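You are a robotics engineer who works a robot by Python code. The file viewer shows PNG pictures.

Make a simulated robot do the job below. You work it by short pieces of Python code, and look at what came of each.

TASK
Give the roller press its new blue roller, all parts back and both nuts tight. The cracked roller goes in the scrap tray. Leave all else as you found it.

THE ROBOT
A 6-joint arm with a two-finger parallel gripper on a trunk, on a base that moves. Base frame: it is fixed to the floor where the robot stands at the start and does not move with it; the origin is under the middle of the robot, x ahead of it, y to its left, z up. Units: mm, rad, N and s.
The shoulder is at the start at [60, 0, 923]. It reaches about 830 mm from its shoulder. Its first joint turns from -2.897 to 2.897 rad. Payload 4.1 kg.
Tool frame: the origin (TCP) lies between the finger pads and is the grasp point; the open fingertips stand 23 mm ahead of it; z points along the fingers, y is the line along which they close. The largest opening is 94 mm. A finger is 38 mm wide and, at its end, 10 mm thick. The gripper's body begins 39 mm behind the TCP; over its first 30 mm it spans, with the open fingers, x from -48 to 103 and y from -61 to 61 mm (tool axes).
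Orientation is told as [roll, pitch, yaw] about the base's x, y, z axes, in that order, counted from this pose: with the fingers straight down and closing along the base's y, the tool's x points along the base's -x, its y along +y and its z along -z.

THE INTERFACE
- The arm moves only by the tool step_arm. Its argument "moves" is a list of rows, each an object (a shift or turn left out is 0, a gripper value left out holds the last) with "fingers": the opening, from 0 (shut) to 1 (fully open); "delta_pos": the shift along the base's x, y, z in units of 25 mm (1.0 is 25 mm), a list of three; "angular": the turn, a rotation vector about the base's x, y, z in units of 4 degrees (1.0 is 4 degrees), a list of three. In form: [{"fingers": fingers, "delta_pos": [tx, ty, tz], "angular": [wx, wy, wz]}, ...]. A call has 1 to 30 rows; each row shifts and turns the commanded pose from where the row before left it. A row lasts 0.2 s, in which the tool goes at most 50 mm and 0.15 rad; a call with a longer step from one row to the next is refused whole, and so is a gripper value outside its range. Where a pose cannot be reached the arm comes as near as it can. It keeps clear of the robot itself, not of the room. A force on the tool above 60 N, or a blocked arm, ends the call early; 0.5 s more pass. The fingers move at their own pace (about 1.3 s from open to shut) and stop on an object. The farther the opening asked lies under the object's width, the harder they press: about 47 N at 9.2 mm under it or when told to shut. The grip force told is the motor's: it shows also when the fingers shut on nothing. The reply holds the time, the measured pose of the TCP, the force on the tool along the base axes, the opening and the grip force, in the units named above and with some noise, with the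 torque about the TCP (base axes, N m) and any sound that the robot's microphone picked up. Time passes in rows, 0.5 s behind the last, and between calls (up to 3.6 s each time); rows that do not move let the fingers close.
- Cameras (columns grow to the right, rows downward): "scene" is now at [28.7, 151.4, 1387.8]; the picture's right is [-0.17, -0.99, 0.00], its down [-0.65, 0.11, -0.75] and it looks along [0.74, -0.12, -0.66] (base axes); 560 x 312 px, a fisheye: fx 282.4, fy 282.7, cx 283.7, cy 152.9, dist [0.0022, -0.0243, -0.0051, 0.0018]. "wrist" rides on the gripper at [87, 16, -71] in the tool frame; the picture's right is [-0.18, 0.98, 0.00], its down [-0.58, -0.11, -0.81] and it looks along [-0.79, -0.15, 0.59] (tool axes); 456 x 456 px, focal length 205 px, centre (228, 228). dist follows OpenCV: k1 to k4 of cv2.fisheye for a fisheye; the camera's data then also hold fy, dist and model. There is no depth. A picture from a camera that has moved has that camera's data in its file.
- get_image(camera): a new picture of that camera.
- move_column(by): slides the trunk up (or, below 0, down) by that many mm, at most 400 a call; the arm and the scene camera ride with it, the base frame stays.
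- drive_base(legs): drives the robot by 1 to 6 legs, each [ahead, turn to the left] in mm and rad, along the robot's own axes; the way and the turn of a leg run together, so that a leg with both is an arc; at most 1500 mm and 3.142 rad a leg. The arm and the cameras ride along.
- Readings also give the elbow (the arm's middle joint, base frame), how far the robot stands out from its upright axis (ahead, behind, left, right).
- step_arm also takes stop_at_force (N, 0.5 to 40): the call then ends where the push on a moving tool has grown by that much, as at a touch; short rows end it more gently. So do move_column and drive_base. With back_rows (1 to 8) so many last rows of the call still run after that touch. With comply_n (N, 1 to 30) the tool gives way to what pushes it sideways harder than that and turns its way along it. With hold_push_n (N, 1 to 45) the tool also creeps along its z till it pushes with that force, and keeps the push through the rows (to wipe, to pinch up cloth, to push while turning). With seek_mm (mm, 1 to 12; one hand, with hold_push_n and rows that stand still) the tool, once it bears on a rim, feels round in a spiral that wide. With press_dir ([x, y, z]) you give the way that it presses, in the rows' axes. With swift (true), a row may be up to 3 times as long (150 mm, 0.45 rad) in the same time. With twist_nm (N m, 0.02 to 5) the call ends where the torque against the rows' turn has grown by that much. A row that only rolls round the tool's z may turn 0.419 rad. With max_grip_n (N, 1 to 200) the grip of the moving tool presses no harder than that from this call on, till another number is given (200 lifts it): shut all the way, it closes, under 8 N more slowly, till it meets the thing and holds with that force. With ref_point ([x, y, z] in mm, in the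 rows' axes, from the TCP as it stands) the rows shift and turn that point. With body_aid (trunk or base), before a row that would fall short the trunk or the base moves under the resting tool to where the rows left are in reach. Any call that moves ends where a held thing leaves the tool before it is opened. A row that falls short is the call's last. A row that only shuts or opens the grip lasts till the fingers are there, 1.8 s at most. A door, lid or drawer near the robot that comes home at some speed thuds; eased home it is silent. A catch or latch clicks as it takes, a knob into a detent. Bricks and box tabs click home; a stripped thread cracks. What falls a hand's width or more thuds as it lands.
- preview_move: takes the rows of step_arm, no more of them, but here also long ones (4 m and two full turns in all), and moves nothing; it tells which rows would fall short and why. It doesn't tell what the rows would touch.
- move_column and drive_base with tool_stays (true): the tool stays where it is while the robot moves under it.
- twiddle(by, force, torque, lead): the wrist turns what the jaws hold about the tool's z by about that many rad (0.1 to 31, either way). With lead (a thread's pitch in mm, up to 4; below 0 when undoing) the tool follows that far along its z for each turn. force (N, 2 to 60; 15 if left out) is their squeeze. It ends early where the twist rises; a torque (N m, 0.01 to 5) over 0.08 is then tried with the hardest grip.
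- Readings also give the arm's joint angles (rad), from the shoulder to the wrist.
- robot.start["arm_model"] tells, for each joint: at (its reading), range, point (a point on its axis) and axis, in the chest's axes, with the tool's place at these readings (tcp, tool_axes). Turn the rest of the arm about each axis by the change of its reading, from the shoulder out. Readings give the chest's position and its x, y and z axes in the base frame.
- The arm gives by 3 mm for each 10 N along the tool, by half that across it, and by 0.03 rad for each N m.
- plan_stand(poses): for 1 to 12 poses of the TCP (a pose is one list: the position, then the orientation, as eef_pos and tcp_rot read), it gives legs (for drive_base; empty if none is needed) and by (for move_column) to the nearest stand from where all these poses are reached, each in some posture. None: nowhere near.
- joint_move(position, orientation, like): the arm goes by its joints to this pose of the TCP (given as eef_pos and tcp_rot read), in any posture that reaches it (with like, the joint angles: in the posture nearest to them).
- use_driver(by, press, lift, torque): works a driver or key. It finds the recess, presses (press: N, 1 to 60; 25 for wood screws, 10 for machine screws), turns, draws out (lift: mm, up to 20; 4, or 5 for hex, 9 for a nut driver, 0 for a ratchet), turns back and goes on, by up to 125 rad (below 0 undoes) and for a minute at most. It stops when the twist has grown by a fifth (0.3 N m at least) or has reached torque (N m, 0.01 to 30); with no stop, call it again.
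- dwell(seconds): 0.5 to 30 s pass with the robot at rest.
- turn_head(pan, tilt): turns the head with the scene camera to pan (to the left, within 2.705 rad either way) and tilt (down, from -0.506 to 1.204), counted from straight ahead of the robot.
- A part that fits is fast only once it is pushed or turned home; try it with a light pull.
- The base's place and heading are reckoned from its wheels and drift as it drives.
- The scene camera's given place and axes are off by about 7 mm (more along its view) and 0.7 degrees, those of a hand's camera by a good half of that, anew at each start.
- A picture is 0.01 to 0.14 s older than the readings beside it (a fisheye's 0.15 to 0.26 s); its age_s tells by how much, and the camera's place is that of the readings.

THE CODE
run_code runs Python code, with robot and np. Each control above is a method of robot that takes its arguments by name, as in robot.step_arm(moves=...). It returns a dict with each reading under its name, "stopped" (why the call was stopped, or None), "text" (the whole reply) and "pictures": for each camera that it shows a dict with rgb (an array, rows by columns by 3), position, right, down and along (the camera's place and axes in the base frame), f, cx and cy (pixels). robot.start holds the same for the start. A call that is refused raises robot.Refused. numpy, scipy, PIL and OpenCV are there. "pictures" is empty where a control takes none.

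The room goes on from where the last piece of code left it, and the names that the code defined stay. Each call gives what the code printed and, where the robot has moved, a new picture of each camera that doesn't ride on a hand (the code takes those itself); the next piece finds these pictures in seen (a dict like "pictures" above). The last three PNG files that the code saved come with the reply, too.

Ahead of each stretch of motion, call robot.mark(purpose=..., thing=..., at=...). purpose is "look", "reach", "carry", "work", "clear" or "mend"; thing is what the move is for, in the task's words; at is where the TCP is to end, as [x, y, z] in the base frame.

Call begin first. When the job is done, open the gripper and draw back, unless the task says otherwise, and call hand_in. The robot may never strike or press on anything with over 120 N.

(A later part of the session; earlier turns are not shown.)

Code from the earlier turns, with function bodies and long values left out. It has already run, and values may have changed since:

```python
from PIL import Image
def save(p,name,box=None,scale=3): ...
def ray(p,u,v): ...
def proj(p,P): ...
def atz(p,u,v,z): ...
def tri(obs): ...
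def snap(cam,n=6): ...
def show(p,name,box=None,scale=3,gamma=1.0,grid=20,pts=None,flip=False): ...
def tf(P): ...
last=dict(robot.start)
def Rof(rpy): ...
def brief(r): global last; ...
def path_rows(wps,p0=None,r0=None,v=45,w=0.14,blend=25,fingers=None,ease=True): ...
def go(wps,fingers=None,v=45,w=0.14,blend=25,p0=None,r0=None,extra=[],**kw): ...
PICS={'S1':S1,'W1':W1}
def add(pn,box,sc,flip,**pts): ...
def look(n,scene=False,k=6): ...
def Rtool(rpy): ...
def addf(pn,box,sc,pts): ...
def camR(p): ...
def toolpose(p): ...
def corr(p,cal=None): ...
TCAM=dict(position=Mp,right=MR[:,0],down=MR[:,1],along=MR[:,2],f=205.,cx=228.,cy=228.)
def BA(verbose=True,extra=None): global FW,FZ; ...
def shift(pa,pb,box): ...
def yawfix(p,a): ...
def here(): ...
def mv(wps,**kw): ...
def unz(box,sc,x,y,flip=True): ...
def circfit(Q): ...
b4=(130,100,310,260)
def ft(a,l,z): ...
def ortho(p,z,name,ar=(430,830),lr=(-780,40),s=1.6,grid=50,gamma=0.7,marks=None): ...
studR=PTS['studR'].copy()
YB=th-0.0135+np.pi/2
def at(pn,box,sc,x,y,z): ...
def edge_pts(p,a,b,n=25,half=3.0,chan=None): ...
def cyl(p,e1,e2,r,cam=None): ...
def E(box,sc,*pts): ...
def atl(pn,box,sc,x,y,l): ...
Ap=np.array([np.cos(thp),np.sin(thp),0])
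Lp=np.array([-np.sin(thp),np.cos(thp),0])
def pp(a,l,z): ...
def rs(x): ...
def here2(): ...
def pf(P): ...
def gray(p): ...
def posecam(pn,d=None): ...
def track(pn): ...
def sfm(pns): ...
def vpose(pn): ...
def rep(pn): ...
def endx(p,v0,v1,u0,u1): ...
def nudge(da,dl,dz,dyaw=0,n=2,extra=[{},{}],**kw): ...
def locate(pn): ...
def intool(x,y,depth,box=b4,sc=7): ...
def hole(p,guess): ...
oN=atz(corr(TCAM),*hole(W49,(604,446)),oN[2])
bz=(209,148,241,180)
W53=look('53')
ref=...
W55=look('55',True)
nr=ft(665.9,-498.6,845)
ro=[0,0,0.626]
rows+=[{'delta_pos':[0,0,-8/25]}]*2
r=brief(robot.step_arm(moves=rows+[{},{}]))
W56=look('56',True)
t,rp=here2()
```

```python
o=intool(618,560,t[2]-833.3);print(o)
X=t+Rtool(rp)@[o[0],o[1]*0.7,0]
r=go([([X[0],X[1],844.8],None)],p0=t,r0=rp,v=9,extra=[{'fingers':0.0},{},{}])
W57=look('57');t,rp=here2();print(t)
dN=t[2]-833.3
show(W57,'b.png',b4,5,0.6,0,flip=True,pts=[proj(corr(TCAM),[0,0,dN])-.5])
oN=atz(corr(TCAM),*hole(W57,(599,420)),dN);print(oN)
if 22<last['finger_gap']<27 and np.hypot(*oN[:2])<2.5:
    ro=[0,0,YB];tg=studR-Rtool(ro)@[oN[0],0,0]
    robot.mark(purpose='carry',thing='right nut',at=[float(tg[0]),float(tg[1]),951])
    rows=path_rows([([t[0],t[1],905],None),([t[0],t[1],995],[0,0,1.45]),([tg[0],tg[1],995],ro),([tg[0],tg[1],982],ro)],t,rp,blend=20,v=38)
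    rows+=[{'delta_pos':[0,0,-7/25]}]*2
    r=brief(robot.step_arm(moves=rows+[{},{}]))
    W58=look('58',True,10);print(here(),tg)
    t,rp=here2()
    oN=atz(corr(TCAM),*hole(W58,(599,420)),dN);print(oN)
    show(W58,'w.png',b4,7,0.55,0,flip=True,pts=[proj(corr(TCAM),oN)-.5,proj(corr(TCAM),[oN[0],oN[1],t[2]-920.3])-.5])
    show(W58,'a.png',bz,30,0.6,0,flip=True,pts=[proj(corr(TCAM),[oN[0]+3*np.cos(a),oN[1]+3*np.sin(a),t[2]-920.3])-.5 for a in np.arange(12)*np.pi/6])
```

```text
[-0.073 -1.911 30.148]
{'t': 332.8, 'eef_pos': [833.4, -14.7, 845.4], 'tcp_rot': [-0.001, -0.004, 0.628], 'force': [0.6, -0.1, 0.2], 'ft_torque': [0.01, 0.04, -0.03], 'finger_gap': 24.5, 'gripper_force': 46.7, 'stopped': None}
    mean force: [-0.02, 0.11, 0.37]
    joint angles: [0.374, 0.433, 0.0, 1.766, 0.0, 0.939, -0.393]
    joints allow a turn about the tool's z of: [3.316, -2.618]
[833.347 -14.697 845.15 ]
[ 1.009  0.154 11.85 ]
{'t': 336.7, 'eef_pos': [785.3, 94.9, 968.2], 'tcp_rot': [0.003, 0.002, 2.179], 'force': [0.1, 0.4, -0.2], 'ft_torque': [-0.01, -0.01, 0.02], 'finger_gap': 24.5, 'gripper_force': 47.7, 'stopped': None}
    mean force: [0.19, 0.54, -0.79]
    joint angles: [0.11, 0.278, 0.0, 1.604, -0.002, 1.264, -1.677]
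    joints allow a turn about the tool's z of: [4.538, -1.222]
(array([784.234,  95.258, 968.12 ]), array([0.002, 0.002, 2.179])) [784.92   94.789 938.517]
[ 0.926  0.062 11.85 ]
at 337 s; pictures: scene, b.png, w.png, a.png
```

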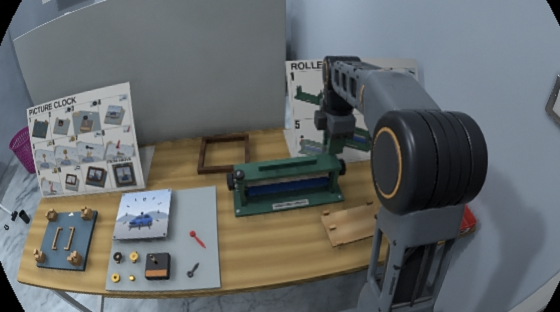

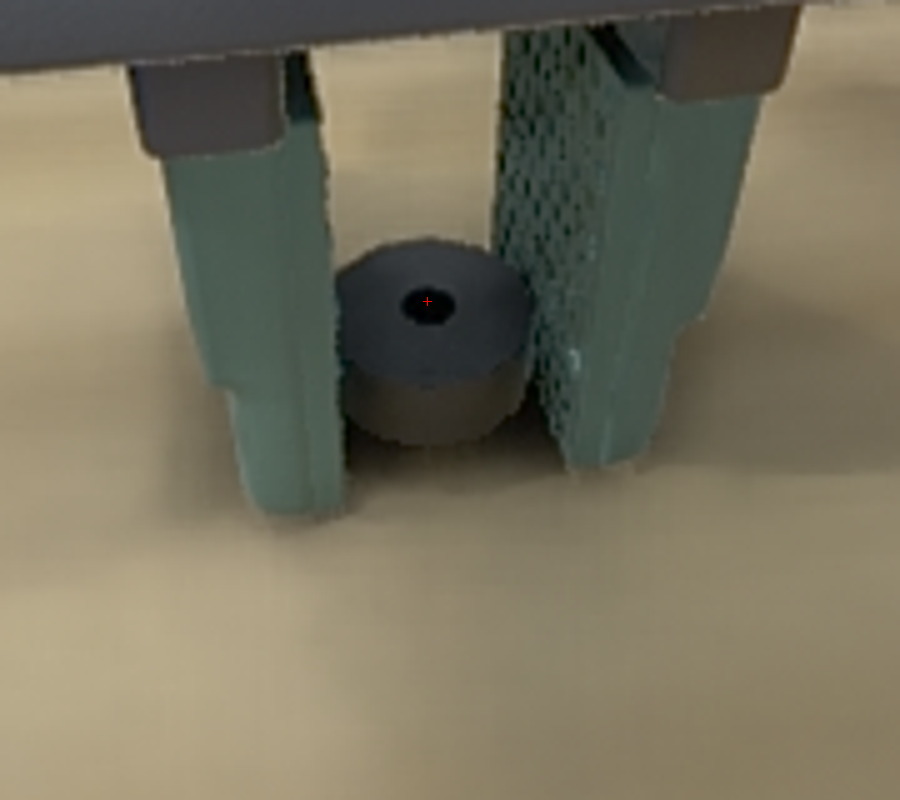

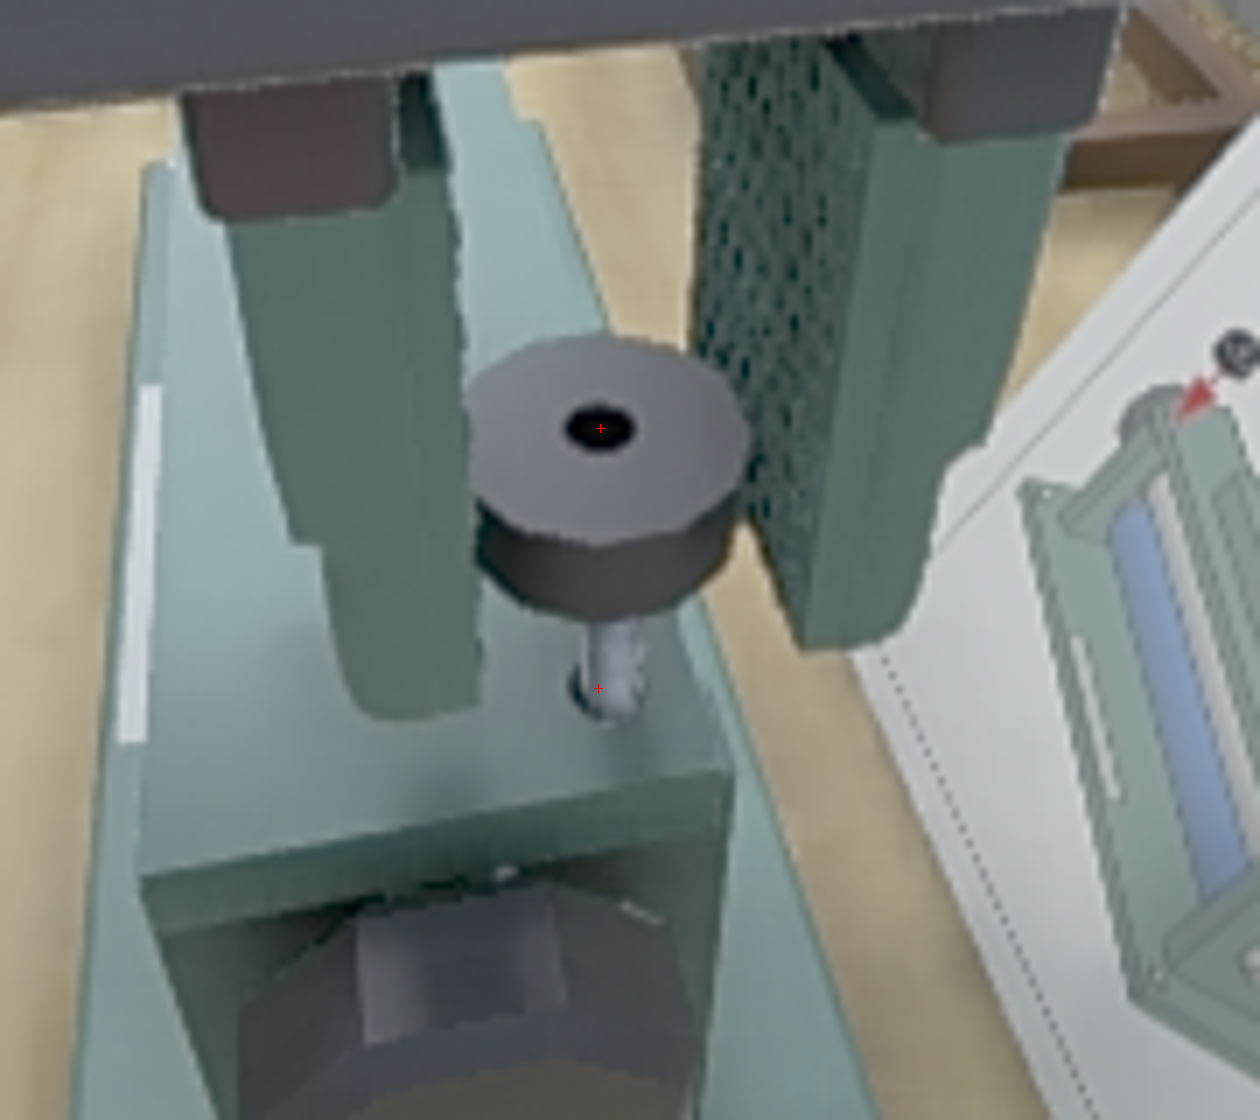

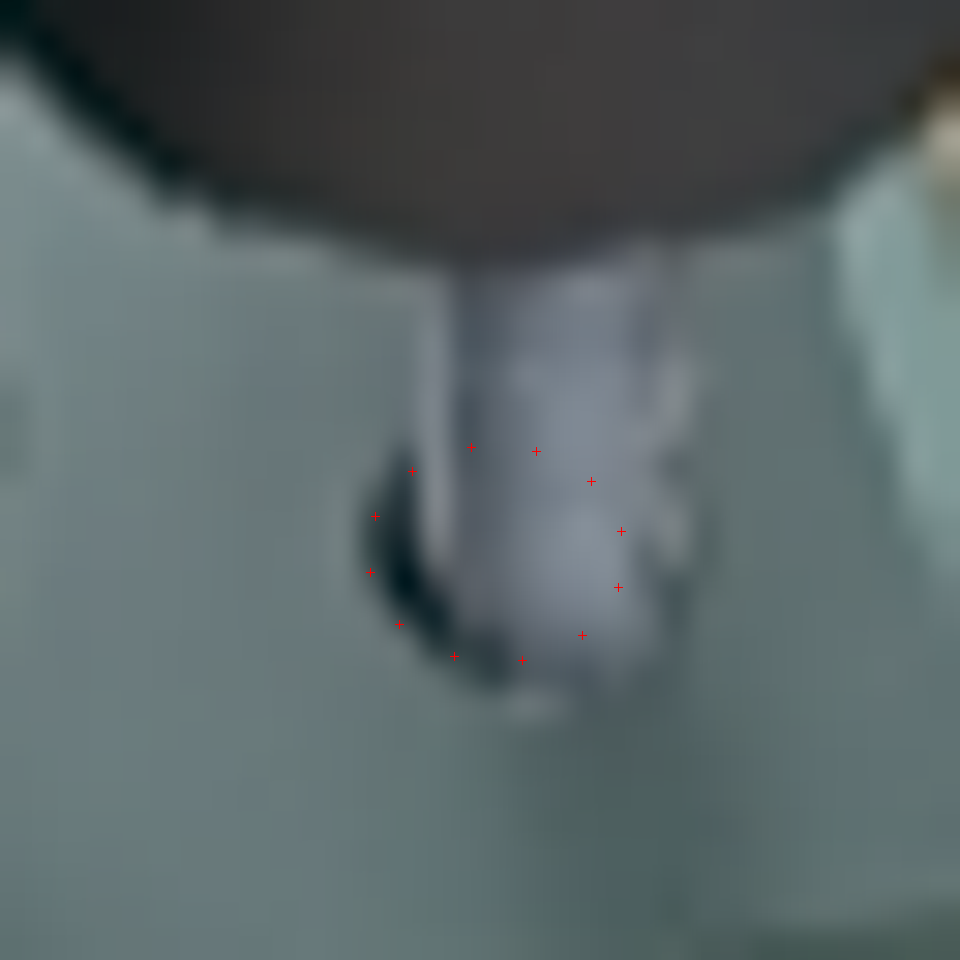

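```python
o=intool(555,565,t[2]-920.3,bz,30)-oN;o[2]=0;d=Rtool(rp)@o;print(o,d@Ap,d@Lp)
r=nudge(0.9*(d@Ap),0.9*(d@Lp),-2.8)
W59=look('59',False,10);t,rp=here2();print(t)
show(W59,'a.png',bz,30,0.6,0,flip=True,pts=[proj(corr(TCAM),[oN[0]+3*np.cos(a),oN[1]+3*np.sin(a),t[2]-920.3])-.5 for a in np.arange(12)*np.pi/6])
```

```text
[ 0.605 -1.281  0.   ] 1.2791513613590082 -0.6095376634201917
{'t': 337.6, 'eef_pos': [785.9, 94.1, 965.4], 'tcp_rot': [0.003, 0.002, 2.179], 'force': [0.0, -0.1, 0.4], 'ft_torque': [-0.02, -0.01, 0.0], 'finger_gap': 24.5, 'gripper_force': 47.3, 'stopped': None}
    mean force: [0.33, -0.06, -0.58]
    joint angles: [0.112, 0.283, 0.0, 1.604, -0.002, 1.257, -1.679]
    joints allow a turn about the tool's z of: [4.538, -1.222]
[785.775  94.372 964.698]
at 338 s; pictures: scene, a.png
```

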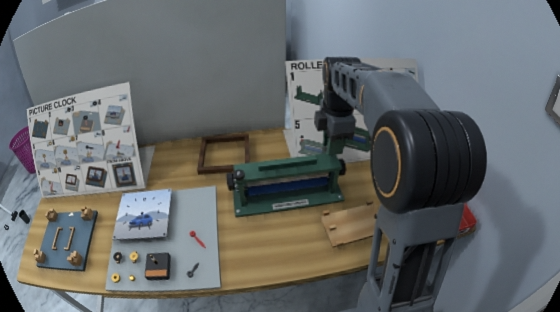

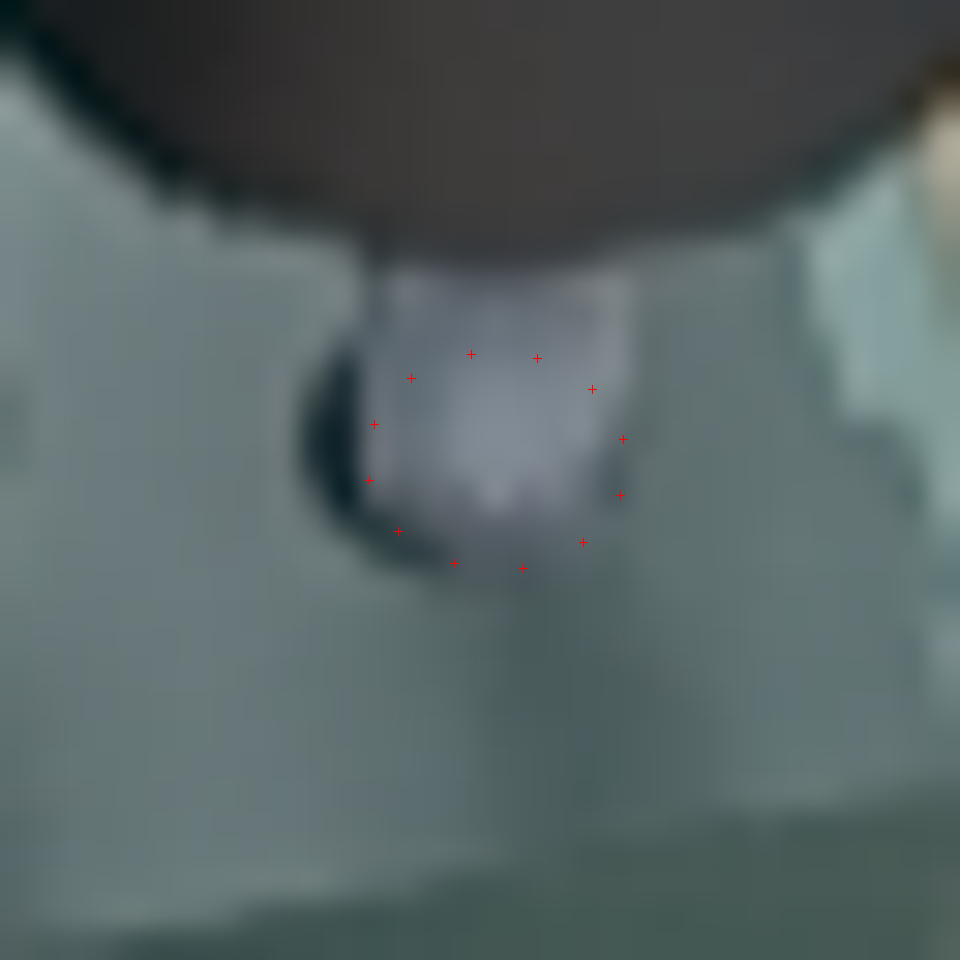

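```python
r=brief(robot.step_arm(moves=[{'delta_pos':[0,0,-1.2/25]}]*3+[{'delta_pos':[0,0,-2/25]}]*9,stop_at_force=7))
W60=look('60',False,10);t,rp=here2();print(t,rp)
show(W60,'w.png',b4,7,0.55,0,flip=True,pts=[proj(corr(TCAM),[0,0,dN])-.5])
```

```text
{'t': 340.4, 'eef_pos': [786.2, 95.1, 952.0], 'tcp_rot': [0.002, 0.002, 2.179], 'force': [0.2, -0.6, 1.4], 'ft_torque': [-0.01, 0.01, -0.02], 'finger_gap': 24.5, 'gripper_force': 47.4, 'stopped': "stopped in row 11: the force on the tool changed by as much as was asked; the commanded pose now lies on the row's line, as far along as the tool got"}
    joint angles: [0.112, 0.293, 0.0, 1.63, -0.002, 1.22, -1.679]
    joints allow a turn about the tool's z of: [4.538, -1.222]
    stopped in row 11: the force on the tool changed by as much as was asked; the commanded pose now lies on the row's line, as far along as the tool got
[785.747  95.765 951.305] [0.002 0.003 2.179]
at 340 s; pictures: scene, w.png
```

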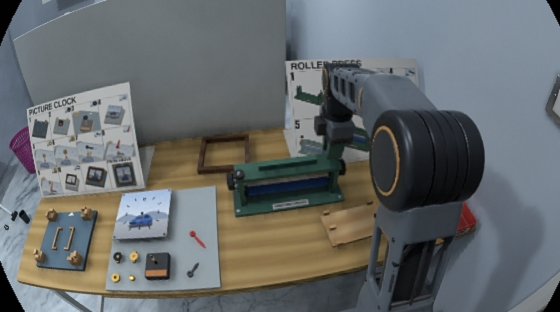

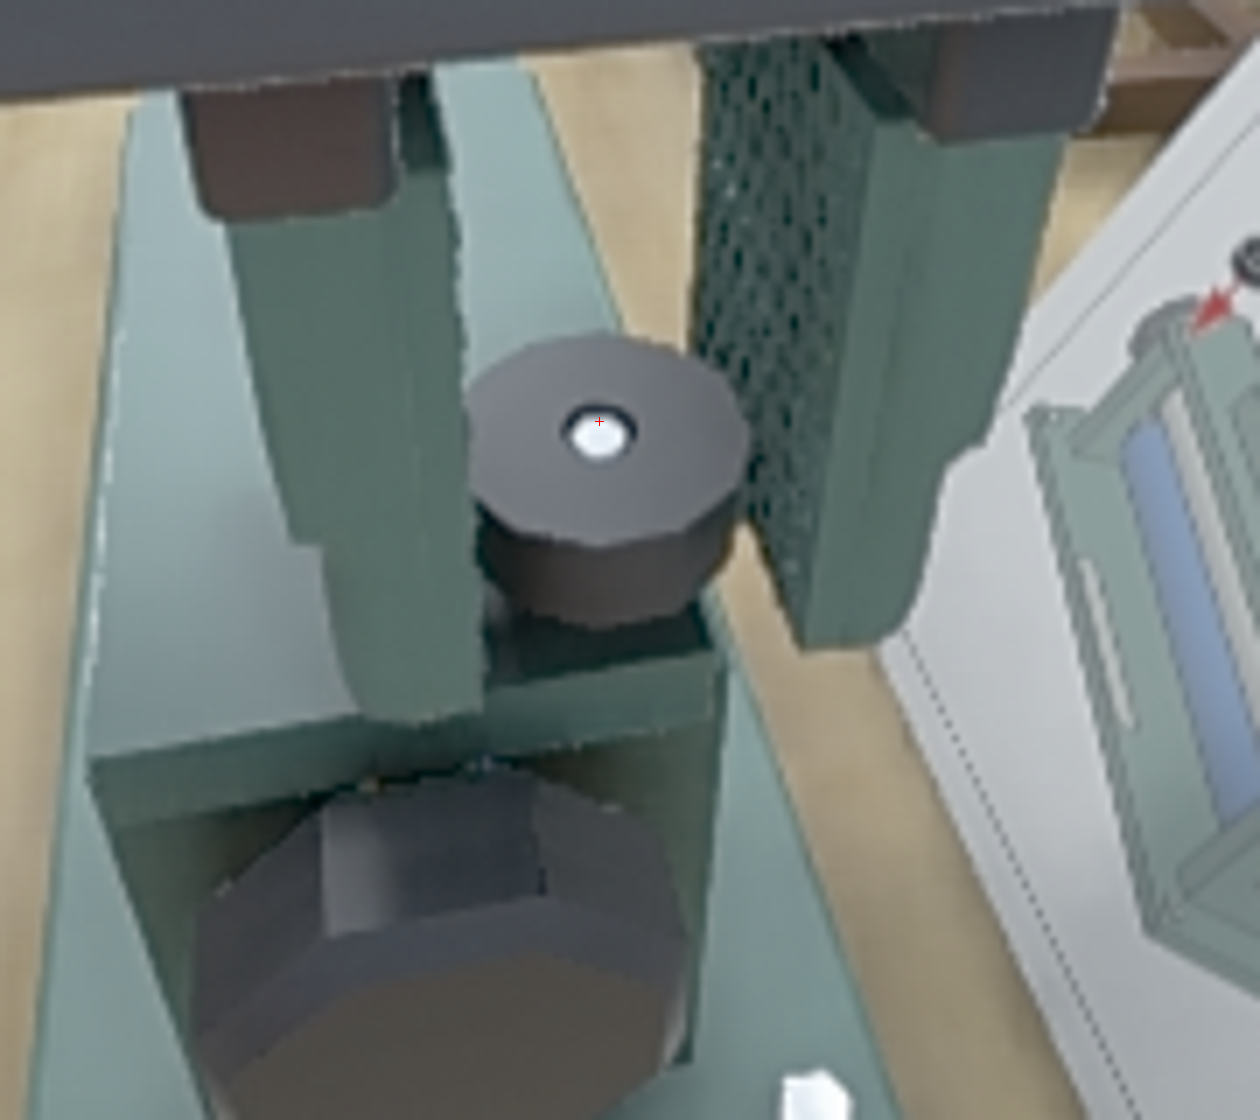

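```python
robot.mark(purpose='work',thing='right nut',at=[785.7,94.8,946.5])
r=brief(robot.twiddle(by=31,force=18,torque=0.6,lead=1.0))
print(here2())
W61=look('61',True)
show(W61,'w.png',b4,7,0.55,0,flip=True,pts=[proj(corr(TCAM),[0,0,here2()[0][2]-935])-.5])
```

```text
{'t': 416.5, 'eef_pos': [787.6, 93.7, 945.5], 'tcp_rot': [-0.004, 0.002, 0.954], 'force': [0.0, 0.1, 0.1], 'ft_torque': [0.0, 0.0, 0.0], 'finger_gap': 38.9, 'gripper_force': 0.1, 'stopped': 'the twist at the wrist rose to the torque asked for'}
    mean force: [-0.19, -0.29, 0.09]
    joint angles: [0.113, 0.297, 0.0, 1.642, -0.003, 1.203, -0.457]
    fingers rolled: 26.669
    strokes: 13
    stopped: the twist at the wrist rose to the torque asked for
(array([787.227,  93.994, 945.533]), array([-0.004,  0.002,  0.954]))
at 417 s; pictures: scene, w.png
```

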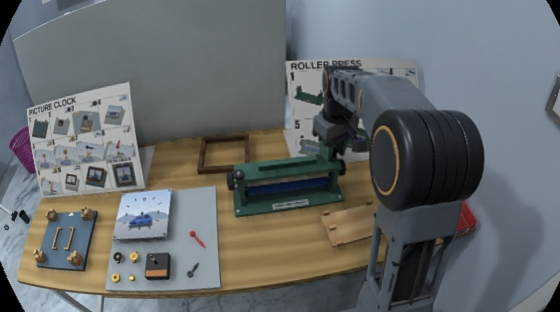

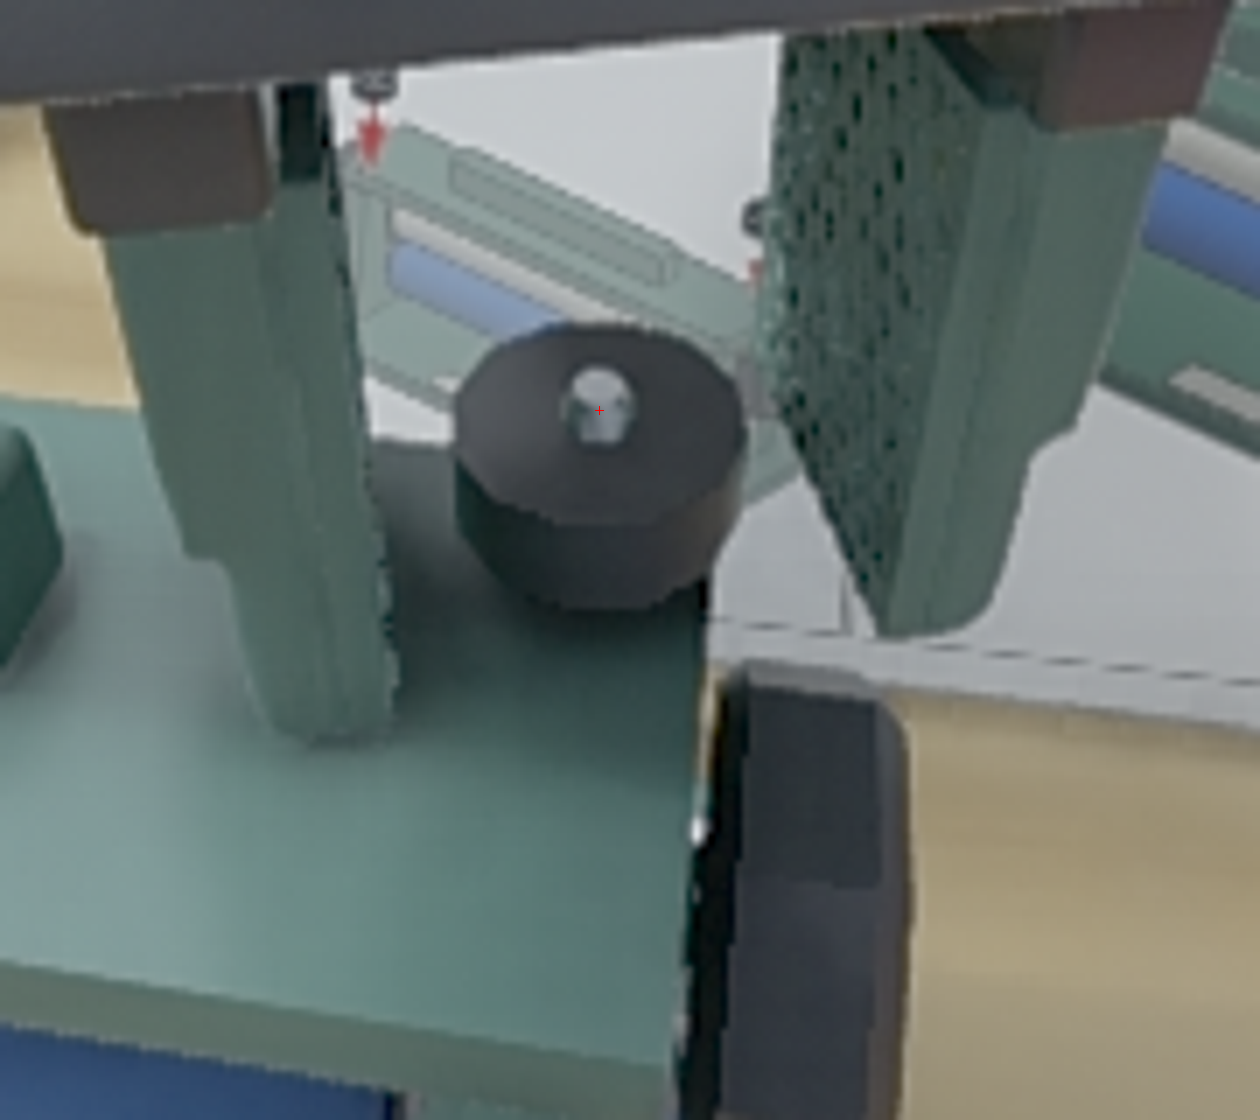

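```python
t,rp=here2()
robot.mark(purpose='clear',thing='roller press',at=[622,-54,1089])
rows=path_rows([([t[0],t[1],1010],None),([622,-54,1089],[0,0,0.96])],t,rp,blend=22,v=40)
for rw in rows[2:]: rw['fingers']=1.0
r=brief(robot.step_arm(moves=rows))
W62=look('62',True,8)
show(W62,'w.png',(0,0,456,270),3,0.7,0,flip=True)
Image.fromarray(np.vstack([np.clip(PICS[s]['rgb'][50:305,10:470],0,255).astype(np.uint8) for s in('S1','S62')])).resize((1150,1275),Image.BICUBIC).save('a.png')
```

```text
{'t': 418.9, 'eef_pos': [621.5, -55.0, 1090.8], 'tcp_rot': [-0.004, 0.0, 0.956], 'force': [0.8, 0.5, 0.1], 'ft_torque': [0.02, 0.0, -0.02], 'finger_gap': 93.7, 'gripper_force': 0.1, 'stopped': None}
    joint angles: [0.325, -0.417, 0.0, 1.96, -0.002, 1.599, -0.672]
    joints allow a turn about the tool's z of: [3.665, -2.269]
at 419 s; pictures: scene, w.png, a.png
```

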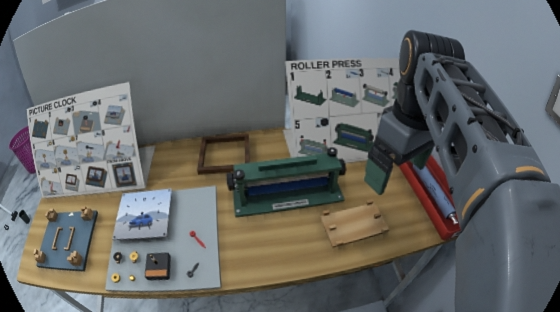

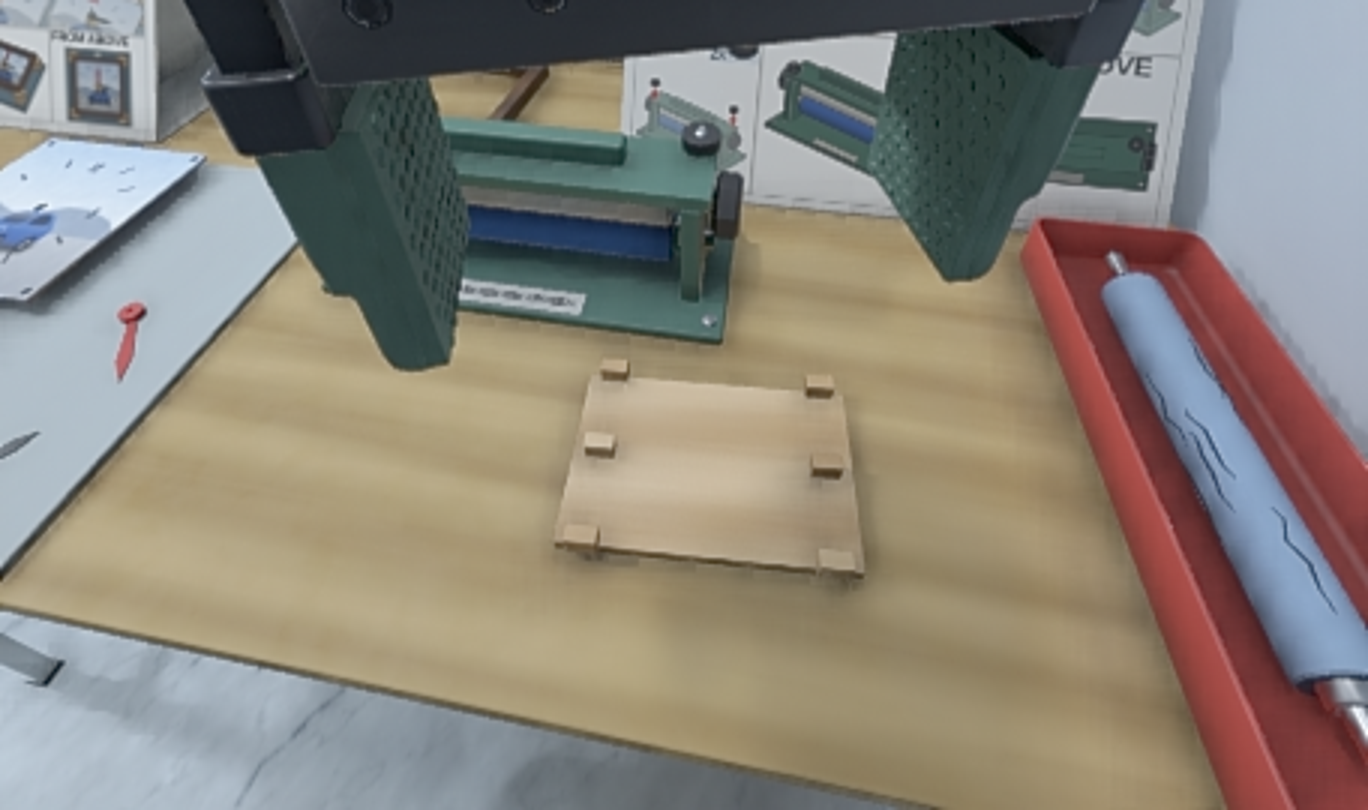

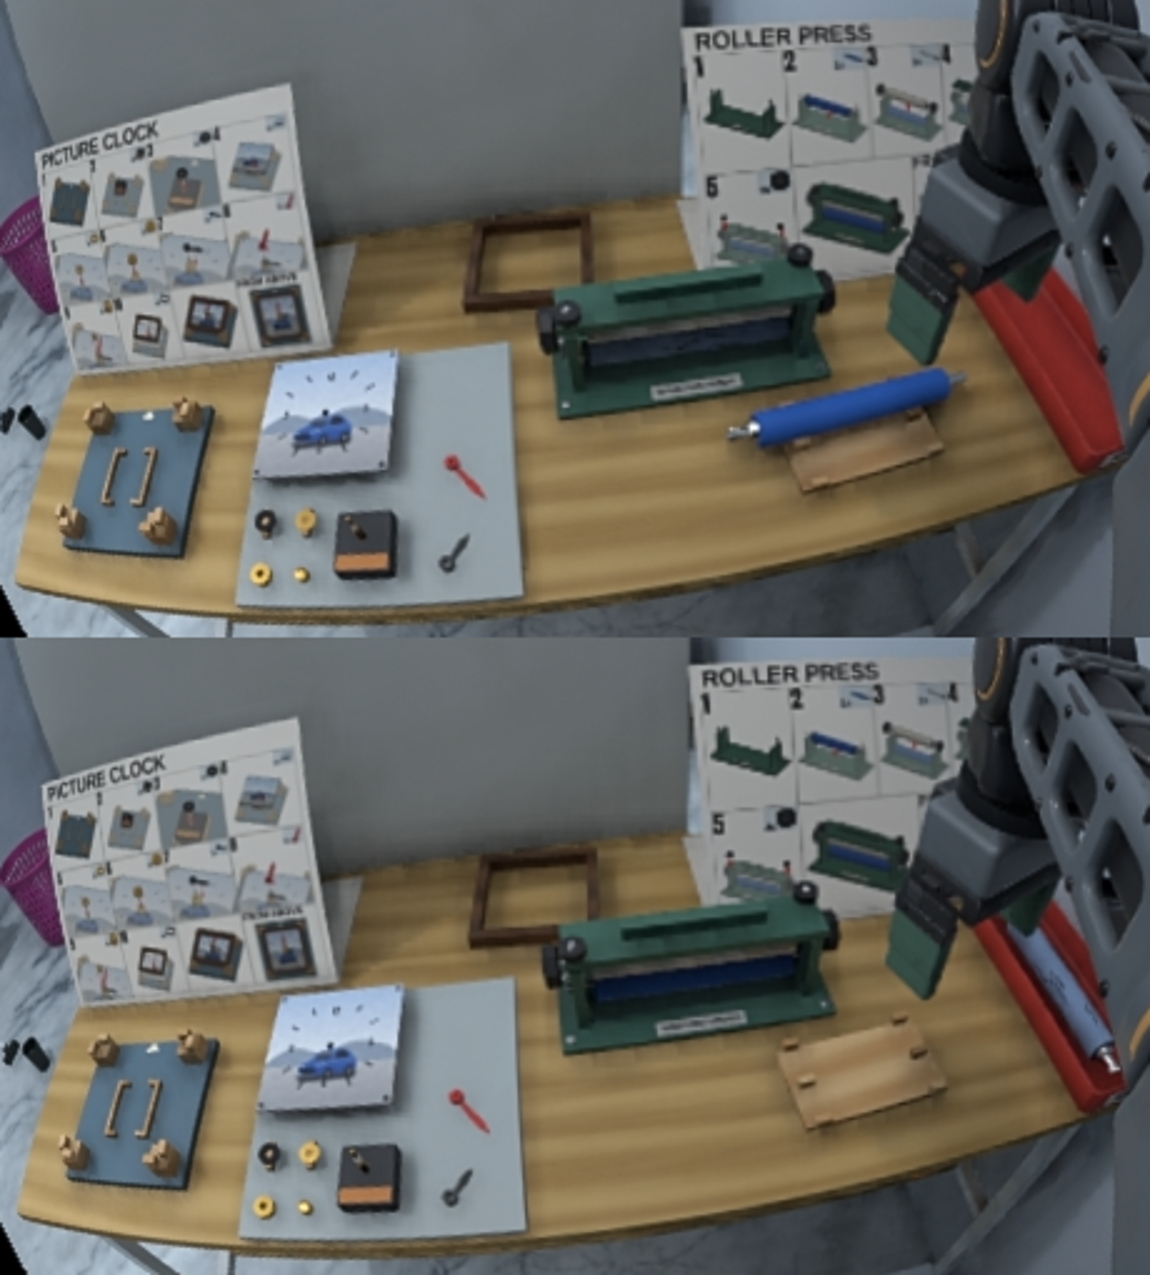

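Request:
hand_in()

```text
Handed in.
```

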